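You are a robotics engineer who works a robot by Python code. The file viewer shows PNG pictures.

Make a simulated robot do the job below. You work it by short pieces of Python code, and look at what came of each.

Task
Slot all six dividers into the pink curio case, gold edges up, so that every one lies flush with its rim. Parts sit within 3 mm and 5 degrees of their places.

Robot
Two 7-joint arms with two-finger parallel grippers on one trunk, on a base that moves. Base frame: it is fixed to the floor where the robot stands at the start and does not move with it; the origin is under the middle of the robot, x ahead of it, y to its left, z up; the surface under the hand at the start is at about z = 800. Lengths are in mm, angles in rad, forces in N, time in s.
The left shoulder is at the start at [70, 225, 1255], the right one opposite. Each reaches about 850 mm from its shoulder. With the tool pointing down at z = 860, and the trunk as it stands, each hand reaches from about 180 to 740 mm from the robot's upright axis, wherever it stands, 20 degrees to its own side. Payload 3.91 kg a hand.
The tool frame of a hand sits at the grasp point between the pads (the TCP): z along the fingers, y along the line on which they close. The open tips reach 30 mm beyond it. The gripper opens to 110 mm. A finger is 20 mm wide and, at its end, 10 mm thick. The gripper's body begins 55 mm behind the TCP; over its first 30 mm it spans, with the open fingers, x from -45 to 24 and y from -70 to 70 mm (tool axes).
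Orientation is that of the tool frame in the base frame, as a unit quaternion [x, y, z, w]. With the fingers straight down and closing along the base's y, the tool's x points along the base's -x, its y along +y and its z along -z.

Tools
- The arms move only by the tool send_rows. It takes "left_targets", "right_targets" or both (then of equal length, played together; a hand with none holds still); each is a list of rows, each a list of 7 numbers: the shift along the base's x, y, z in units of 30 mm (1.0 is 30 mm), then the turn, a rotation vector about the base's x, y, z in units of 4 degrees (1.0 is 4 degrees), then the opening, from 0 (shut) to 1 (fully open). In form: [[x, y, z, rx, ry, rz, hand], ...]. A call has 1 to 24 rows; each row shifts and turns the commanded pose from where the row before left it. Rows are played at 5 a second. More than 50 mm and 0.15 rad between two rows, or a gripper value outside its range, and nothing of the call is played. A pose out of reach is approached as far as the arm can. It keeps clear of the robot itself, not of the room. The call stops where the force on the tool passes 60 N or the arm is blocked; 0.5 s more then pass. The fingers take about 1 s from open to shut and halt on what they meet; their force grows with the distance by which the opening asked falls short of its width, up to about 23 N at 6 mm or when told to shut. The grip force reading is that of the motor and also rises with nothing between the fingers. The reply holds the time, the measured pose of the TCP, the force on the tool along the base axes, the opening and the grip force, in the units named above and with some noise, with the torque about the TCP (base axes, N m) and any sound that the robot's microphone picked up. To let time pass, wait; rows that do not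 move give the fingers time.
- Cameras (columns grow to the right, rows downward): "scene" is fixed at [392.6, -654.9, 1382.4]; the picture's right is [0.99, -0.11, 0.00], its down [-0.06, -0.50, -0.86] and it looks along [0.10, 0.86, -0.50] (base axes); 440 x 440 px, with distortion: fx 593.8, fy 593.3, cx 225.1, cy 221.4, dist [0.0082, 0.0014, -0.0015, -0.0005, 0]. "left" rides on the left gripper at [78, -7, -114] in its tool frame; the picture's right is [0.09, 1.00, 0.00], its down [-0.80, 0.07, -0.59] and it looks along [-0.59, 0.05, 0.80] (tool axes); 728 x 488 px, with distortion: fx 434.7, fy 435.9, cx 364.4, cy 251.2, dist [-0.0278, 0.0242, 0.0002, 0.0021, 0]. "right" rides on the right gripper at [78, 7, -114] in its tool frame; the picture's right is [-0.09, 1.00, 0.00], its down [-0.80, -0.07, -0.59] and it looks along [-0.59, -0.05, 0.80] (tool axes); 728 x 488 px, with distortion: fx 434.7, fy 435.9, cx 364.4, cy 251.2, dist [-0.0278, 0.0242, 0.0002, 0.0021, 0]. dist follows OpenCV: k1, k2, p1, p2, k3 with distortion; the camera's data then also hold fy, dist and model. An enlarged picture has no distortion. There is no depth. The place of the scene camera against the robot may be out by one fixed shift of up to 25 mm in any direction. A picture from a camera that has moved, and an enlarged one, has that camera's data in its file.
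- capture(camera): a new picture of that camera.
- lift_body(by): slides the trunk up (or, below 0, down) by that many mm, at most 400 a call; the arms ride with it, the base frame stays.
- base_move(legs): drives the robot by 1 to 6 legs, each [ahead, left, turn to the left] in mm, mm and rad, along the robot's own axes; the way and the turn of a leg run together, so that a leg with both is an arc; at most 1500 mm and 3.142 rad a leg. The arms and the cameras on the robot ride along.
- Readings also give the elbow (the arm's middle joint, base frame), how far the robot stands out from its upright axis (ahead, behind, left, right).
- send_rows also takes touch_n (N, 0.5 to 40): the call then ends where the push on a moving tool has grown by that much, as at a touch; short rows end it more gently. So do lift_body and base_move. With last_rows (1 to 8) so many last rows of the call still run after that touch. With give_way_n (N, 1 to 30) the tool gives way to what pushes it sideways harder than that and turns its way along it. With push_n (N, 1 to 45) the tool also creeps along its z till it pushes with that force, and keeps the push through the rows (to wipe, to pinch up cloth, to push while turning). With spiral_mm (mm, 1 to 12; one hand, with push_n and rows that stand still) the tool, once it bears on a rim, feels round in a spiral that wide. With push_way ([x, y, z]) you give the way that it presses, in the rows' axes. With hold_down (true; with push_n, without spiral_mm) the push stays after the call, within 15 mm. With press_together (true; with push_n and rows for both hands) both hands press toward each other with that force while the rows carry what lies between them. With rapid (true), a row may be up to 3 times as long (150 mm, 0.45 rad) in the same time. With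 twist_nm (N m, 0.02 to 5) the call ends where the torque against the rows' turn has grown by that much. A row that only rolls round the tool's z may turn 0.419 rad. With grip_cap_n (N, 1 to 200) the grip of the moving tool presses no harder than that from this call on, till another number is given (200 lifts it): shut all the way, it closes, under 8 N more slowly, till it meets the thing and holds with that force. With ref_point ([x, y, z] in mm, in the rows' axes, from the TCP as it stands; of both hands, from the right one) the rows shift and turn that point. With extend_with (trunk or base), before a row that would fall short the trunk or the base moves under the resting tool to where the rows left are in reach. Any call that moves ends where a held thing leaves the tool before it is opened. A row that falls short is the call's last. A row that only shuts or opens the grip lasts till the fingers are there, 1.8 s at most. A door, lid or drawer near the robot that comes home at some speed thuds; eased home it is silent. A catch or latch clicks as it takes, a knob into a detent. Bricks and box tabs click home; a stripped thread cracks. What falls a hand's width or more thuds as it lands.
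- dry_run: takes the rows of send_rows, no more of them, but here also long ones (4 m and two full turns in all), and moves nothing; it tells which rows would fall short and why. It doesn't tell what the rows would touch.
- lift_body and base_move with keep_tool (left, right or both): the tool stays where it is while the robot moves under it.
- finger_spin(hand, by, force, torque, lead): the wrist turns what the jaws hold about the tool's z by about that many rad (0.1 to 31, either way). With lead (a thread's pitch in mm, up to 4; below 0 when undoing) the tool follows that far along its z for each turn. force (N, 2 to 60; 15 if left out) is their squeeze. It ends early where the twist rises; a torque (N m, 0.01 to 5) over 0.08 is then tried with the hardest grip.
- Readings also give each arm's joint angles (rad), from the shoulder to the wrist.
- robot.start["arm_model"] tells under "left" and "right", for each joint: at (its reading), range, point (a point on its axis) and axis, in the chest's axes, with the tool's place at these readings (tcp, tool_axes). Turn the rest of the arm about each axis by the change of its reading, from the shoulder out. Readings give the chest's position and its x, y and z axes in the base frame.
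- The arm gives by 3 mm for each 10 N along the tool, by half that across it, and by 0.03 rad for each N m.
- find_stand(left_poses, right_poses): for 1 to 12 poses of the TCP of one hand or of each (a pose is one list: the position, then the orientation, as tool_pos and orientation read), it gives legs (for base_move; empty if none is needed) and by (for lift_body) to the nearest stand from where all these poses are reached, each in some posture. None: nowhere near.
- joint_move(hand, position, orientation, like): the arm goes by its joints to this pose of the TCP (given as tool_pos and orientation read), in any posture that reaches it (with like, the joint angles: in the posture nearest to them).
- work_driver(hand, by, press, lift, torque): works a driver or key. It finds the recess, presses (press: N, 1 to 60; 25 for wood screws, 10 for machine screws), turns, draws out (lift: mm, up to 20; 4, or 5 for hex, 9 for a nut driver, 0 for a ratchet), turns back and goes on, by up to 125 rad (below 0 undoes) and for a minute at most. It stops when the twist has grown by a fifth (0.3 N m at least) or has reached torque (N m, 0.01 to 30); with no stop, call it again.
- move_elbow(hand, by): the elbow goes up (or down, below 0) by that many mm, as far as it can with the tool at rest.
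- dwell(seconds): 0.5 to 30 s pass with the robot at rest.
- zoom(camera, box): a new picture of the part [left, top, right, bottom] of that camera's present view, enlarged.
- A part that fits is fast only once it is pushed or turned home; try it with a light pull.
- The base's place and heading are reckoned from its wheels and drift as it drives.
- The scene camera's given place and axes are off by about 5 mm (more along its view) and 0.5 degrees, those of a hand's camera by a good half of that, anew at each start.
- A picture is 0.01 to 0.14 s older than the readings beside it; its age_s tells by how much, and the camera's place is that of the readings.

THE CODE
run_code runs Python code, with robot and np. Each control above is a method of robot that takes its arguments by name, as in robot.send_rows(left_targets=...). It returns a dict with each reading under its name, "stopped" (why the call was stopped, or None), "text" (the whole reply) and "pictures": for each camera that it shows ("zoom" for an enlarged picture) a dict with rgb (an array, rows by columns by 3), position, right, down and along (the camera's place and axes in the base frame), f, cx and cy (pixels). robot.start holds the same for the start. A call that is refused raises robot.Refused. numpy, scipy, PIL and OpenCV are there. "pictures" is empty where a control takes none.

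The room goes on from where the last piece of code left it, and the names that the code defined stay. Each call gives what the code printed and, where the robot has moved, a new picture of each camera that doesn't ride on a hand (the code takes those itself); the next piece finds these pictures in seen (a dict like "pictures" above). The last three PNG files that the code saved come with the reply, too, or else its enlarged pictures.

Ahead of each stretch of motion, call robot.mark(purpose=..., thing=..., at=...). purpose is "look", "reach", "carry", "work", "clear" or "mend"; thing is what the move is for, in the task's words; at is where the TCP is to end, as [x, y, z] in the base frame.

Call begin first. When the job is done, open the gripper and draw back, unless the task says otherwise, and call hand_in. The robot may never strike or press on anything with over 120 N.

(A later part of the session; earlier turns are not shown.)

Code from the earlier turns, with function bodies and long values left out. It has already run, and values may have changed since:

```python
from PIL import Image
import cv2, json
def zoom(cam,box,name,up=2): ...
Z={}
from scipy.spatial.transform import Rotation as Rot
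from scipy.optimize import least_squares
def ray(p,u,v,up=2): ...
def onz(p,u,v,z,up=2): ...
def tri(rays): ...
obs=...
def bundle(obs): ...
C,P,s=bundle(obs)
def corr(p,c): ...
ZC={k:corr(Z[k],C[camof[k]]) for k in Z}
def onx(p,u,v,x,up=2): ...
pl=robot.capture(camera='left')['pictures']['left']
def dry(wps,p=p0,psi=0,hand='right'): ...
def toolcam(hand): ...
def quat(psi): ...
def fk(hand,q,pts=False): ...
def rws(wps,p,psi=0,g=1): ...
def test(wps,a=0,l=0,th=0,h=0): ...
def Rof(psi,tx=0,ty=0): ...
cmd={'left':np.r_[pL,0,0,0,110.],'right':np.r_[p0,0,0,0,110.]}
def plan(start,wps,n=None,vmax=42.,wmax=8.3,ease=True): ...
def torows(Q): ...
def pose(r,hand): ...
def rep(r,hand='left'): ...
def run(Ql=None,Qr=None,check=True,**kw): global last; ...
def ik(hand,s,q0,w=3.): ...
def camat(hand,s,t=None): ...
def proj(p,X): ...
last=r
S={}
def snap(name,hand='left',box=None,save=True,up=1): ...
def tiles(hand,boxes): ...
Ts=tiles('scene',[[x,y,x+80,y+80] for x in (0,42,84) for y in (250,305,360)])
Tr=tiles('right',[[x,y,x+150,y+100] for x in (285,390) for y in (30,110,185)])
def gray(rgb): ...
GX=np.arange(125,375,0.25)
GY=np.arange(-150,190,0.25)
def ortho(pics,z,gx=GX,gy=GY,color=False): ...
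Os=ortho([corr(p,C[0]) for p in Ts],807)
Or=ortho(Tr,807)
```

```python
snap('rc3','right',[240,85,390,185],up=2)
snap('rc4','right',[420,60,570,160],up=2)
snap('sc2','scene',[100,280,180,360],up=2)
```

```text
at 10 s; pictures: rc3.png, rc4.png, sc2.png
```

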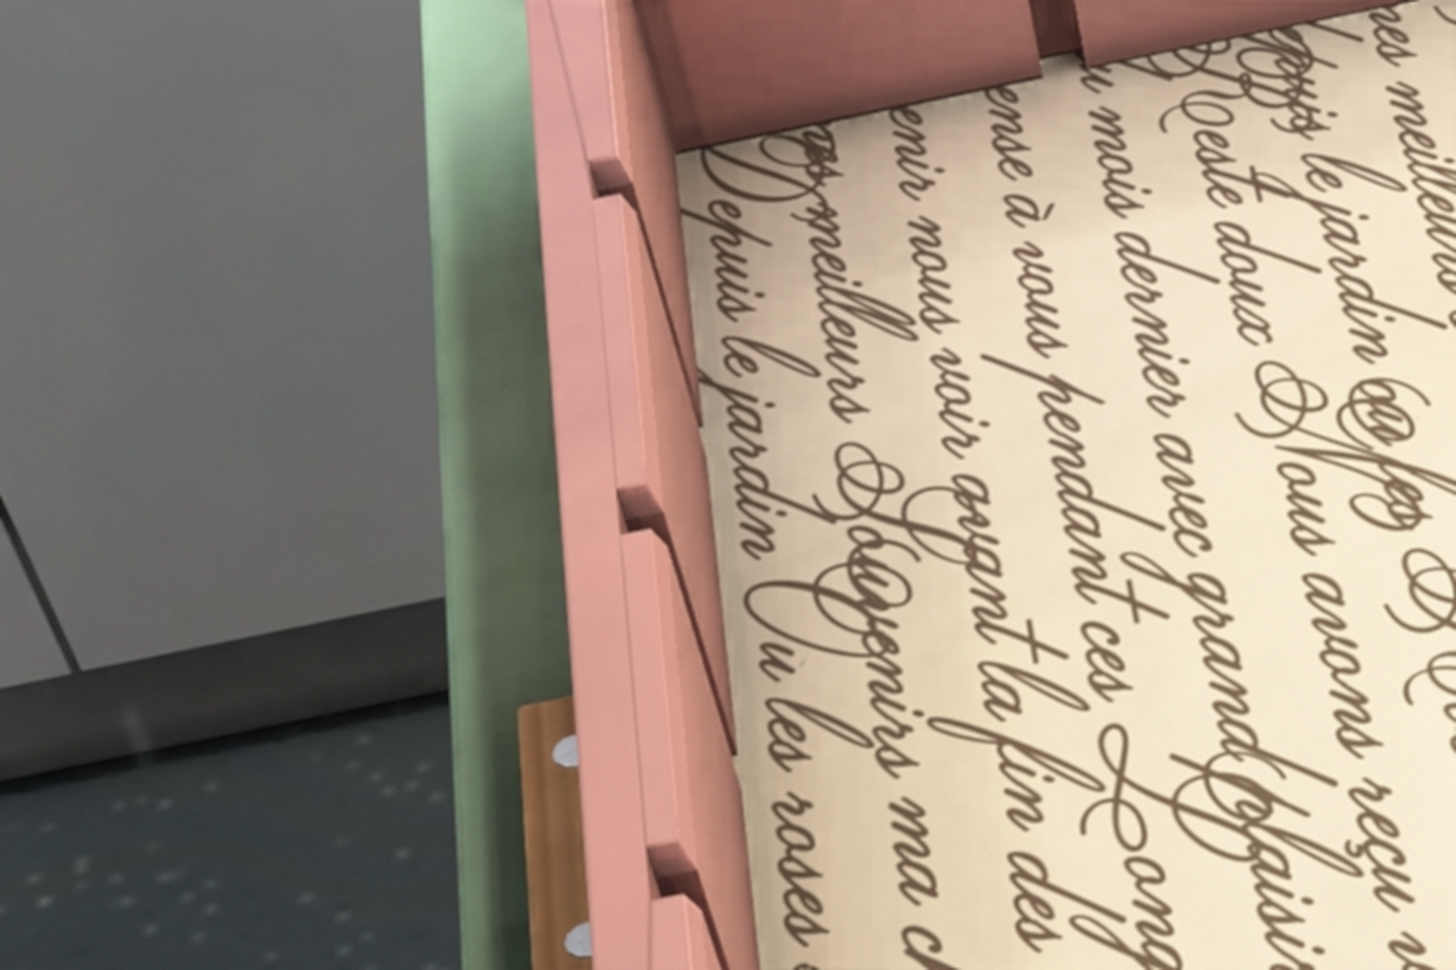

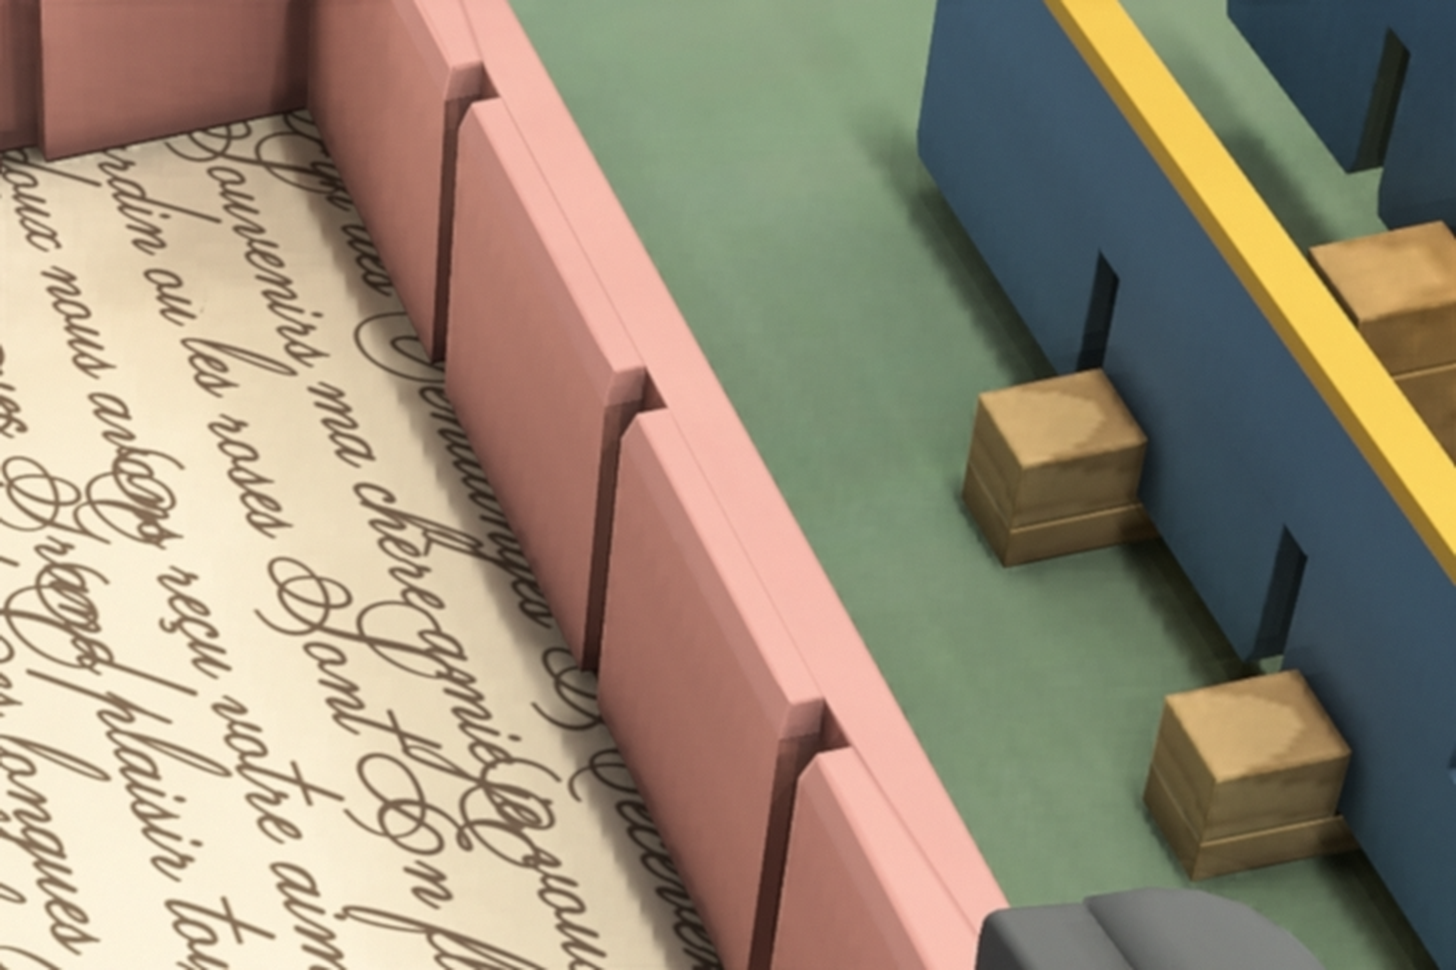

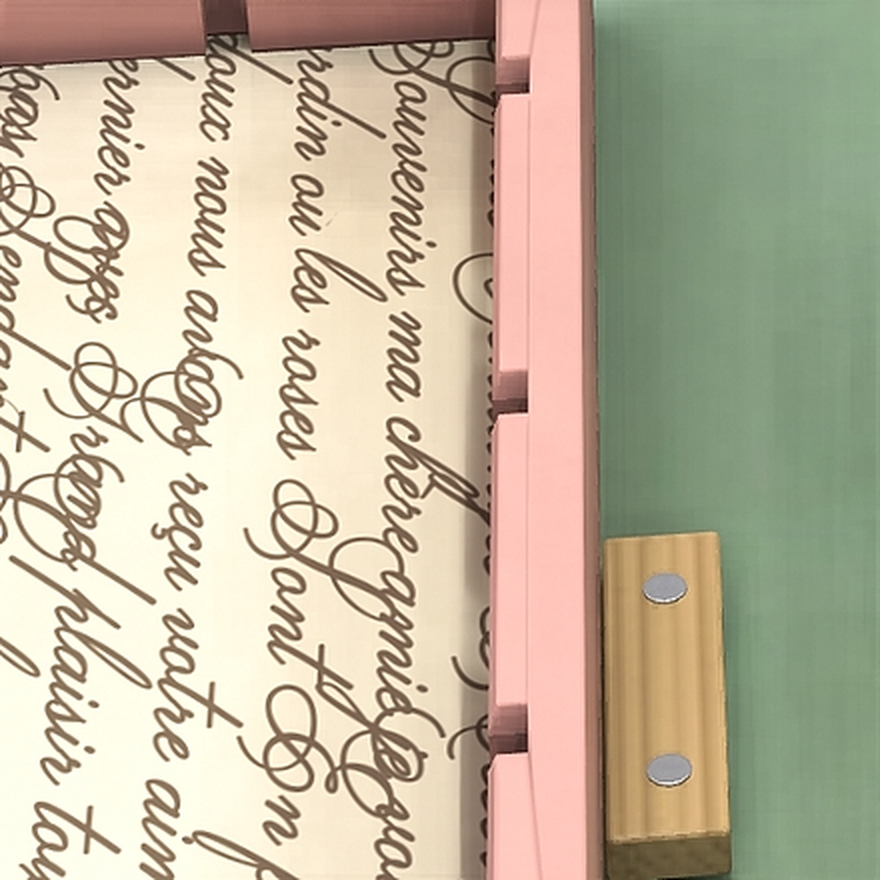

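```python
Z.update({k:S[k] for k in ['rc1','rc2','rc3','rc4','sc1','sc2','p5a','p5b','p5pre']})
view={'a':0,'b':0,'d':0,'e':0,'sc1':0,'sc2':0,'r1':1,'r2':1,'l1':2,'rc1':3,'rc2':3,'rc3':3,'rc4':3,'p5a':4,'p5b':4,'p5pre':4}
par=dict(gA=-45.,gB=15.,gC=62.,g1=81.,g2=11.,g3=-54.5,bx=110.,by=155.,ix=105.5,iy=150.5,ax=117.5,ay=162.5,wt=4.6,wl=3.6,H=42.)
CC=np.array([249.5,19.5,849.])
cs=[]
def T_(g,s,w): # groove back top corner
    if g in 'ABC': return lambda m:(m['g'+g]+s*m['wt'],w*m['by'],0)
    return lambda m:(w*m['bx'],m['g'+g]+s*m['wt'],0)
def F_(g,s,w,back=False):
    if g in 'ABC': return lambda m:(m['g'+g]+s*m['wl'],w*m['by' if back else 'iy'],-m['H'])
    return lambda m:(w*m['ix'],m['g'+g]+s*m['wl'],-m['H'])
def O_(a,b): return lambda m:(a*m['ax'],b*m['ay'],0)
def I_(a,b): return lambda m:(a*m['ix'],b*m['iy'],-m['H'])
cs=[('rc1',78,396,T_('A',-1,1)),('rc1',156,381,T_('A',1,1)),('rc1',154,749,F_('A',-1,1)),('rc1',210,737,F_('A',1,1)),('rc1',150,724,F_('A',-1,1,1)),
('rc1',586,291,T_('B',-1,1)),('rc1',665,274,T_('B',1,1)),('rc1',637,648,F_('B',-1,1)),('rc1',694,636,F_('B',1,1)),('rc1',636,624,F_('B',-1,1,1)),
('rc1',987,204,T_('C',-1,1)),('rc1',1065,187,T_('C',1,1)),('rc1',1018,569,F_('C',-1,1)),('rc1',1075,557,F_('C',1,1)),('rc1',1018,543,F_('C',-1,1,1)),('rc1',1395,491,I_(1,1)),
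('rc2',387,342,T_('A',-1,-1)),('rc2',444,331,T_('A',1,-1)),('rc2',816,256,T_('B',-1,-1)),('rc2',876,243,T_('B',1,-1)),('rc2',1158,189,T_('C',-1,-1)),('rc2',1219,176,T_('C',1,-1)),
('rc3',587,161,T_('1',1,-1)),('rc3',592,198,T_('1',-1,-1)),('rc3',615,490,T_('2',1,-1)),('rc3',620,533,T_('2',-1,-1)),('rc3',646,847,T_('3',1,-1)),('rc3',651,899,T_('3',-1,-1)),('rc3',676,153,I_(-1,1)),
('rc4',481,61,T_('1',1,1)),('rc4',500,98,T_('1',-1,1)),('rc4',644,365,T_('2',1,1)),('rc4',668,409,T_('2',-1,1)),('rc4',822,696,T_('3',1,1)),('rc4',849,747,T_('3',-1,1)),
('sc1',197,157,T_('B',-1,1)),('sc1',267,153,T_('B',1,1)),('sc1',239,434,F_('B',-1,1)),('sc1',287,431,F_('B',1,1)),('sc1',239,414,F_('B',-1,1,1)),
('sc1',545,138,T_('C',-1,1)),('sc1',613,134,T_('C',1,1)),('sc1',580,415,F_('C',-1,1)),('sc1',628,412,F_('C',1,1)),('sc1',580,395,F_('C',-1,1,1)),
('sc2',530,56,T_('1',1,1)),('sc2',530,93,T_('1',-1,1)),('sc2',527,370,T_('2',1,1)),('sc2',527,412,T_('2',-1,1)),('sc2',526,703,T_('3',1,1)),('sc2',526,752,T_('3',-1,1)),
('d',423,309,F_('A',-1,1)),('d',456,307,F_('A',1,1)),('d',140,324,I_(-1,1)),('d',56,119,O_(-1,1)),
('e',104,664,T_('A',-1,-1)),('e',153,661,T_('A',1,-1)),('e',516,630,T_('B',-1,-1)),('e',566,627,T_('B',1,-1)),('e',836,607,T_('C',-1,-1)),
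('b',668,76,O_(1,1)),('b',674,734,O_(1,-1)),
('r1',509,456,T_('3',-1,1)),('r1',543,451,T_('3',1,1)),('r1',767,433,T_('2',-1,1)),('r1',804,429,T_('2',1,1)),('r1',1052,409,T_('1',-1,1)),('r1',1088,406,T_('1',1,1)),
('r1',111,279,T_('C',-1,-1)),('r1',115,316,T_('C',1,-1)),('r1',83,56,T_('B',-1,-1)),('r1',88,101,T_('B',1,-1)),('r1',1400,407,O_(1,1)),('r1',117,513,O_(1,-1))]
ob={k:list(v) for k,v in obs.items() if k[0]=='D'}
ob['D5n1-']+=[('p5a',805,142)];ob['D5n2+']+=[('p5a',731,889)];ob['D5n2-']+=[('p5b',716,90)]
ob['D5n3+']=[('a',607,425),('p5b',660,659)];ob['D5n3-']=[('a',615,444),('p5b',651,736)]
ob['D4n+']+=[('p5a',240,551)];ob['D4n-']+=[('p5a',241,669)]
ob['D1-']+=[('p5pre',242,480)];ob['D2-']+=[('p5pre',347,509)];ob['D3-']+=[('p5pre',461,539)]
ob['D6n1+']+=[('p5b',1257,88)];ob['D6n1-']+=[('p5b',1227,196)]
single={'D2+':('a',168,221,'D2-'),'D4-':('a',537,629,'D4+'),'D5-':('a',677,593,'D5+'),'D6n2-':('a',747,406,'D6+'),'D6-':('a',819,551,'D6+')}
for k,v in single.items(): ob[k]=[v[:3]]
# floor patch matches
def hp(O):
    g=np.log(gray(O)+20); return cv2.GaussianBlur(g,(0,0),1.2)-cv2.GaussianBlur(g,(0,0),8)
def matches(A,B,step=60,h=30,sr=24,thr=0.8,box=(150,350,-95,165)):
    a=hp(A);b=hp(B);out=[]; vb=(B.sum(2)>0)
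    for i in range(h+sr,a.shape[0]-h-sr,step):
        for j in range(h+sr,a.shape[1]-h-sr,step):
            if not(box[0]<GX[j]-7 and GX[j]+7<box[1] and box[2]<GY[i]-7 and GY[i]+7<box[3]): continue
            if not vb[i-h:i+h+1,j-h:j+h+1].all(): continue
            t=b[i-h:i+h+1,j-h:j+h+1]
            if t.std()<0.03: continue
            m=cv2.matchTemplate(a[i-h-sr:i+h+sr+1,j-h-sr:j+h+sr+1],t,cv2.TM_CCOEFF_NORMED)
            _,mx,_,(u,v)=cv2.minMaxLoc(m)
            if mx<thr or u in(0,2*sr) or v in(0,2*sr): continue
            du=0.5*(m[v,u-1]-m[v,u+1])/(m[v,u-1]-2*mx+m[v,u+1]); dv=0.5*(m[v-1,u]-m[v+1,u])/(m[v-1,u]-2*mx+m[v+1,u])
            out.append((GX[j]+(u+du-sr)*.25,GY[i]+(v+dv-sr)*.25,GX[j],GY[i]))
    return np.array(out)  # xy in A, xy in B
O1=ortho([Z['r1']],807)
Ms=matches(Or,Os); M1=matches(Or,O1); print(len(Ms),len(M1))
def unit(v): return v/np.linalg.norm(v,axis=-1,keepdims=True)
pos={0:Z['a']['position'],1:Z['r1']['position'],2:Z['l1']['position'],3:Z['rc1']['position'],4:Z['p5a']['position']}
def d_of(xy,o): return unit(np.c_[xy,np.full(len(xy),807.)]-o)
pairs=[(3,d_of(Ms[:,:2],pos[3]),0,Rot.from_rotvec(C[0,3:]).inv().apply(d_of(Ms[:,2:],pos[0]+C[0,:3]))),(3,d_of(M1[:,:2],pos[3]),1,d_of(M1[:,2:],pos[1]))]
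csr=[(view[c],ray(Z[c],u,v)[1],fn) for c,u,v,fn in cs]
names=list(ob); obr={k:[(view[c],ray(Z[c],u,v)[1]) for c,u,v in ob[k]] for k in names}
X0=[]
for k in names:
    if k in single: X0.append(onz(ZC['a'],*single[k][1:3],P[single[k][3]][2]))
    elif k in P: X0.append(P[k])
    else: X0.append(onz(ZC['a'],*ob[k][0][1:],896.5))
pk=list(par)
def fBA(x,det=False):
    Cm=x[:30].reshape(5,6); m=dict(zip(pk,x[30:30+len(pk)])); X=x[30+len(pk):-4].reshape(-1,3); g=x[-4:]
    Rm=[Rot.from_rotvec(c[3:]).as_matrix() for c in Cm]; O=[pos[i]+Cm[i,:3] for i in range(5)]
    r1=np.array([np.cross(CC+np.array(fn(m))-O[v],Rm[v]@d) for v,d,fn in csr])
    r2=np.array([np.cross(X[i]-O[v],Rm[v]@d) for i,k in enumerate(names) for v,d in obr[k]])
    zf=CC[2]-m['H']; r3=[]
    for va,da,vb,db in pairs:
        a=da@Rm[va].T;b=db@Rm[vb].T
        r3.append((O[va]+a*((zf-O[va][2])/a[:,2:])-O[vb]-b*((zf-O[vb][2])/b[:,2:]))[:,:2])
    r3=np.vstack(r3); PP=dict(zip(names,X))
    r4=[PP[k][2]-PP[k[:2]+'+'][2] for k in names]
    pr=[]
    for i in range(5):
        gs=g[:3]+np.cross([0,0,g[3]],pos[i]-CC)
        pr+=list((Cm[i,:3]-gs)/(12 if i==0 else 1.8))+list((Cm[i,3:]-[0,0,g[3]])/(0.007 if i==0 else 0.004))
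    if det: return r1,r2,r3,m,PP,Cm,g
    return np.r_[r1.ravel()/0.2,r2.ravel()/0.3,r3.ravel()/0.15,np.array(r4)/0.15,pr]
x0=np.r_[C.ravel(),np.zeros(12),[par[k] for k in pk],np.ravel(X0),np.zeros(4)]
sc=np.r_[np.tile([1,1,1,.002,.002,.002],5),np.ones(len(x0)-31),.002]
s=least_squares(fBA,x0,x_scale=sc,loss='soft_l1')
r1,r2,r3,M,PP,Cm,g=fBA(s.x,True)
print('rms',r1.std(),r2.std(),r3.std(),np.linalg.norm(r1,axis=1).max(),np.linalg.norm(r2,axis=1).max())
print({k:round(v,2) for k,v in M.items()}); print('g',g[:3],np.degrees(g[3]))
for c in Cm: print(c[:3],np.degrees(c[3:]).round(2).tolist())
for k in sorted(PP): print(k,PP[k])
```

```text
187 65
rms 0.25815381507505264 0.17315022011028333 0.0400907021513563 2.253189356592811 1.0447083753776396
{'gA': np.float64(-44.7), 'gB': np.float64(15.11), 'gC': np.float64(62.18), 'g1': np.float64(80.03), 'g2': np.float64(10.09), 'g3': np.float64(-54.88), 'bx': np.float64(109.91), 'by': np.float64(154.73), 'ix': np.float64(104.76), 'iy': np.float64(149.78), 'ax': np.float64(116.75), 'ay': np.float64(161.86), 'wt': np.float64(4.42), 'wl': np.float64(3.39), 'H': np.float64(43.42)}
g [-0.3  1.1  0.3] 0.0363483335859556
[-2.4  5.2 11.7] [0.1, -0.56, 0.13]
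[-0.3  0.3 -3.8] [-0.21, -0.11, 0.03]
[-0.8  0.8  3.1] [-0.02, -0.01, -0.09]
[ 0.6  2.  -2.9] [-0.04, 0.08, 0.05]
[-0.5  1.4  3.2] [0.04, -0.09, 0.04]
D1+ [434.7 129.1 849.2]
D1- [434.2 -90.3 849.2]
D1n+ [434.3 -38.3 849.3]
D1n- [434.7 -47.1 849.2]
D2+ [476.6 128.8 861.5]
D2- [475.8 -90.3 861.5]
D3+ [518.5 129.1 873.2]
D3- [517.8 -90.3 873.2]
D3n1+ [518.3  86.1 873.2]
D3n1- [518.6  77.4 873.1]
D3n2+ [518.1 -21.2 873.3]
D3n2- [518.8 -30.1 873.1]
D4+ [560.6 174.  885.4]
D4- [ 560.4 -133.8  885.4]
D4n+ [560.5  34.3 885.4]
D4n- [560.5  24.9 885.3]
D5+ [602.6 174.2 897.3]
D5- [ 601.9 -135.3  897.3]
D5n1+ [602.4  79.1 897.4]
D5n1- [602.4  69.9 897.3]
D5n2+ [602.3  13.8 897.3]
D5n2- [602.4   5.1 897.4]
D5n3+ [602.1 -55.8 897.3]
D5n3- [602.  -65.6 897.3]
D6+ [644.3 173.8 909.4]
D6- [ 644.4 -134.5  909.4]
D6n1+ [644.3  14.  909.4]
D6n1- [644.    4.9 909.4]
D6n2+ [644.2 -56.8 909.5]
D6n2- [644.7 -65.4 909.4]
at 10 s; pictures: none, as the robot has not moved
```

```python
def intool(p):
    R=Rot.from_quat(p['quat']).inv(); q=dict(p); q['position']=R.apply(p['position']-p['tcp'])
    for k in ['right','down','along']: q[k]=R.apply(p[k])
    return q
t=intool(S['p5b']); print(t['position'],[t[k].round(4).tolist() for k in ['right','down','along']])
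a=onz(t,449,100,30); b=onz(t,966,143,30); print(a,b,(a+b)/2)
t2=intool(S['p5pre']); 
for uv in [(175,572),(1300,644)]: print(onz(t2,*uv,-55))
for uv in [(222,639),(466,654),(1036,689),(1257,701)]:
    o,d=ray(t2,*uv); print(o+d*(24-o[0])/d[0])
pc=corr(S['p5c'],Cm[4])
for uv in [(634,2),(357,968),(678,2),(385,945)]: print('table edge',onz(pc,*uv,800))
for uv in [(485,62),(720,82)]: print('skirting',onz(corr(pl,Cm[2]),*uv,0,1))
pz=corr(Z['l2'],Cm[2])
for uv in [(210,128),(206,143),(203,157),(726,178),(726,193),(726,207)]: print(uv,[onz(pz,*uv,z,1)[0].round(1) for z in (0,60,80,100)])
```

```text
[  78.5   -7.7 -112.9] [[0.0886, 0.9961, -0.0003], [-0.8016, 0.0712, -0.5935], [-0.5912, 0.0527, 0.8048]]
[  9.7 -16.2  30. ] [ 9.7 14.7 30. ] [ 9.7 -0.8 30. ]
[ 24.1 -52.3 -55. ]
[ 24.3  51.2 -55. ]
[ 24.  -44.8 -62.5]
[ 24.  -24.8 -62.4]
[ 24.   23.6 -62.4]
[ 24.   43.4 -62.2]
table edge [703.  76. 800.]
table edge [703.4 -28.9 800. ]
table edge [707.4  76.3 800. ]
table edge [706.  -25.6 800. ]
skirting [695.8 565.3   0. ]
skirting [ 690.8 1212.7    0. ]
(210, 128) [np.float64(695.0), np.float64(682.7), np.float64(678.6), np.float64(674.6)]
(206, 143) [np.float64(713.2), np.float64(700.1), np.float64(695.7), np.float64(691.3)]
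(203, 157) [np.float64(730.4), np.float64(716.4), np.float64(711.8), np.float64(707.1)]
(726, 178) [np.float64(696.3), np.float64(684.0), np.float64(679.9), np.float64(675.8)]
(726, 193) [np.float64(714.7), np.float64(701.5), np.float64(697.1), np.float64(692.7)]
(726, 207) [np.float64(732.1), np.float64(718.1), np.float64(713.4), np.float64(708.7)]
at 10 s; pictures: none, as the robot has not moved
```

```python
def go(wps,n=None,comp=True,**kw):
    # wps in the frame of the readings; the present offset between command and reading is allowed for
    off=np.zeros(7)
    if comp: off[:6]=(pose(last,'left')-cmd['left'])[:6]
    pk={k:kw.pop(k) for k in ('vmax','wmax','ease') if k in kw}
    Q=plan(cmd['left'],[np.array(w,float)-off for w in wps],n=n,**pk)
    r=None
    parts=[Q] if len(Q)<=25 else [Q[:len(Q)//2+1],Q[len(Q)//2:]]
    for q in parts:
        r=run(q,**kw)
        if r['stopped']: break
    return r
robot.mark(purpose='reach',thing='long divider with three top notches',at=[603.4,22.6,900])
r=go([(603.4,22.6,945,-90.15,0,0,26),(603.4,22.6,900,-90.15,0,0,20)],vmax=22)
p=snap('g5',box=[190,60,550,301],up=2)
t=intool(p)
```

```text
left t 12.3 stop None | meas [603.5, 22.5, 900.9, -90.24, -0.08, 0.08, 19.7] | cmd [606.1, 22.8, 900.4, -89.99, 0.08, -0.24, 20.0] | F [-0.2, -0.3, 0.5] M [0.0, 0.0, 0.01] grip 0.0
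at 12 s; pictures: scene, g5.png
```

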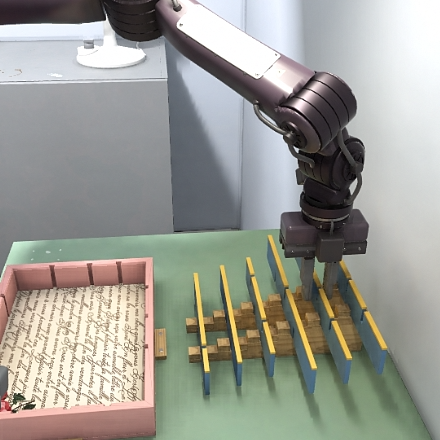

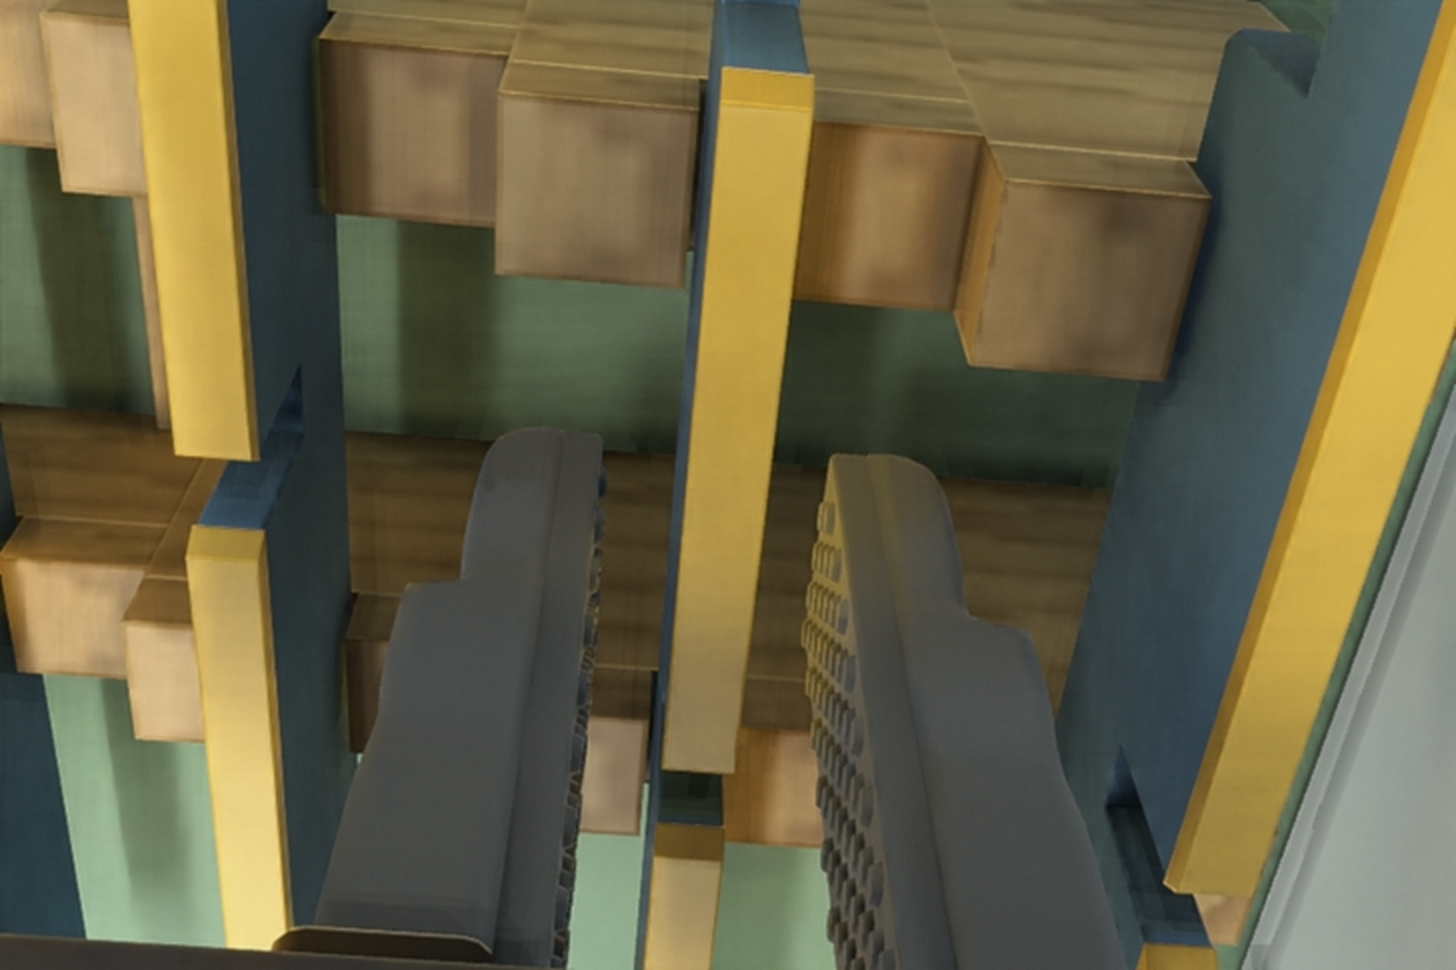

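```python
HE=dict(position=np.array([78.5,-7.0,-112.9]),right=unit(np.array([0.0887,0.9961,0.0])),down=None,along=unit(np.array([-0.5912,0.0526,0.8048])))
HE['right']=unit(HE['right']-HE['along']*(HE['right']@HE['along'])); HE['down']=np.cross(HE['along'],HE['right'])
def tf(p): q=dict(p); q.update(HE); return q
t=tf(S['g5'])
for z in (4,6,8):
    pts=np.array([onz(t,*uv,z) for uv in [(720,105),(812,110),(662,770),(735,773),(650,858),(722,861)]]); print(z,pts[:,:2].round(2).tolist(),pts[0,0]-pts[2,0])
print(onz(t,602,435,30),onz(t,831,455,30))
pts=np.array([onz(t,*uv,6.5) for uv in [(662,770),(735,773)]])
assert abs(pts[:,1].mean())<1.0
def grip(w,n=1,**kw):
    Q=np.array([cmd['left']]*(n+1)); Q[1:,6]=w
    return run(Q,check=False,**kw)
robot.mark(purpose='reach',thing='long divider with three top notches',at=[603.4,22.6,900])
r=grip(0)
p=snap('h5',box=[190,60,550,301],up=2)
```

```text
4 [[46.31, -3.37], [46.53, 2.63], [-7.62, -3.21], [-7.39, 2.88], [-17.16, -3.56], [-16.94, 2.68]] 53.93346815269555
6 [[45.76, -3.31], [45.98, 2.79], [-9.1, -3.15], [-8.86, 3.05], [-18.79, -3.5], [-18.57, 2.85]] 54.85619643588967
8 [[45.21, -3.25], [45.43, 2.96], [-10.57, -3.08], [-10.33, 3.22], [-20.43, -3.44], [-20.2, 3.02]] 55.77892471908376
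[  9.8 -10.4  30. ] [ 9.7 10.2 30. ]
left t 13.7 stop None | meas [603.6, 22.1, 900.8, -90.16, -0.08, -0.41, 5.4] | cmd [606.1, 22.8, 900.4, -89.99, 0.08, -0.24, 0.0] | F [0.6, -0.2, -0.6] M [0.0, 0.04, 0.02] grip 23.4
at 14 s; pictures: scene, h5.png
```

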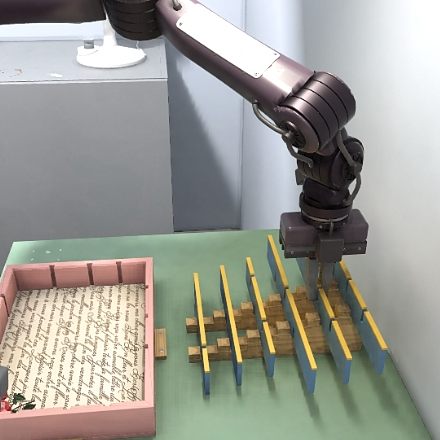

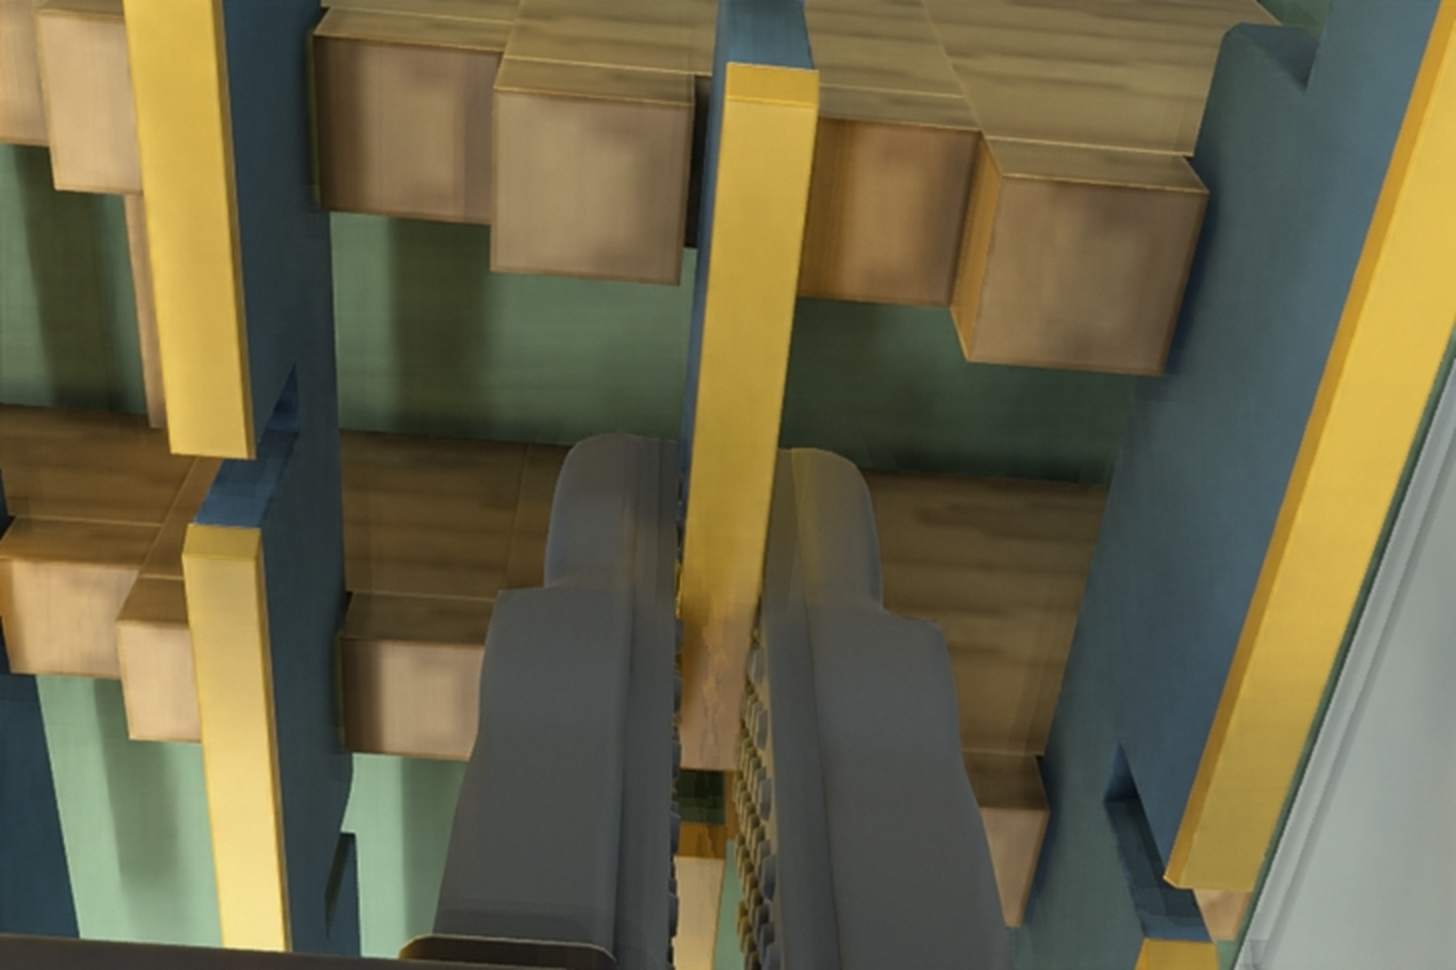

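```python
robot.mark(purpose='carry',thing='long divider with three top notches',at=[265.8,12.6,855])
o=pose(last,'left')
Q1=plan(cmd['left'],[cmd['left']+[0,0,30,0,0,0,0],cmd['left']+[-4,0,72,0,0,0,0]],vmax=20,ease=False)
Q2=plan(Q1[-1],[(555,21,988,-108,0,0,0),(430,18,985,-180,0,0,0),(295,14,945,-255,0,0,0),(266.5,12.8,910,-270,0,0,0)],wmax=8.4)
Q=np.vstack([Q1,Q2[1:]]); print(len(Q)); 
print(robot.dry_run(left_targets=torows(np.vstack([Q[:-1:2],Q[-1:]])))['text'])
print(Q[::2,:4])
print('max x of ends',max(q[0]+160*abs(np.cos(np.radians(q[3]))) for q in Q))
```

```text
28
every row is in reach
[[ 606.1   22.8  900.4  -90. ]
 [ 606.    22.8  936.5  -90. ]
 [ 602.1   22.8  972.4  -90. ]
 [ 572.3   21.6  984.3 -100.8]
 [ 535.4   20.4  987.9 -117.5]
 [ 505.1   19.7  987.6 -134.2]
 [ 477.9   19.1  986.9 -150.8]
 [ 451.2   18.5  985.9 -167.5]
 [ 422.6   17.8  984.6 -184.2]
 [ 393.1   17.   980.8 -200.8]
 [ 363.4   16.2  973.7 -217.5]
 [ 333.3   15.3  963.2 -234.2]
 [ 302.7   14.3  949.1 -250.8]
 [ 273.7   13.1  920.3 -266.2]]
max x of ends 618.204965698422
at 14 s; pictures: scene
```

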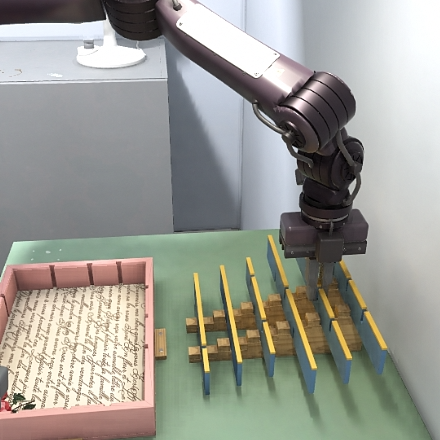

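```python
r=run(Q1,check=False)
assert not r['stopped'] and r['left_opening']>4
r=run(Q2)
p=snap('i5',up=2)
snap('i5r','right',[270,10,570,290],up=2)
snap('i5s','scene',[0,220,220,440],up=2)
```

```text
left t 15.0 stop None | meas [598.7, 22.7, 975.3, -90.16, -0.08, -0.41, 5.4] | cmd [602.1, 22.8, 972.4, -89.99, 0.08, -0.24, 0.0] | F [-0.2, 0.3, -0.6] M [-0.02, 0.05, 0.04] grip 23.3
left t 20.7 stop None | meas [265.0, 13.2, 909.9, -269.84, 0.0, 0.0, 5.4] | cmd [266.5, 12.8, 910.0, -270.0, 0.0, 0.0, 0.0] | F [-0.2, 0.7, -0.5] M [-0.01, -0.02, -0.01] grip 23.0
at 21 s; pictures: scene, i5.png, i5r.png, i5s.png
```

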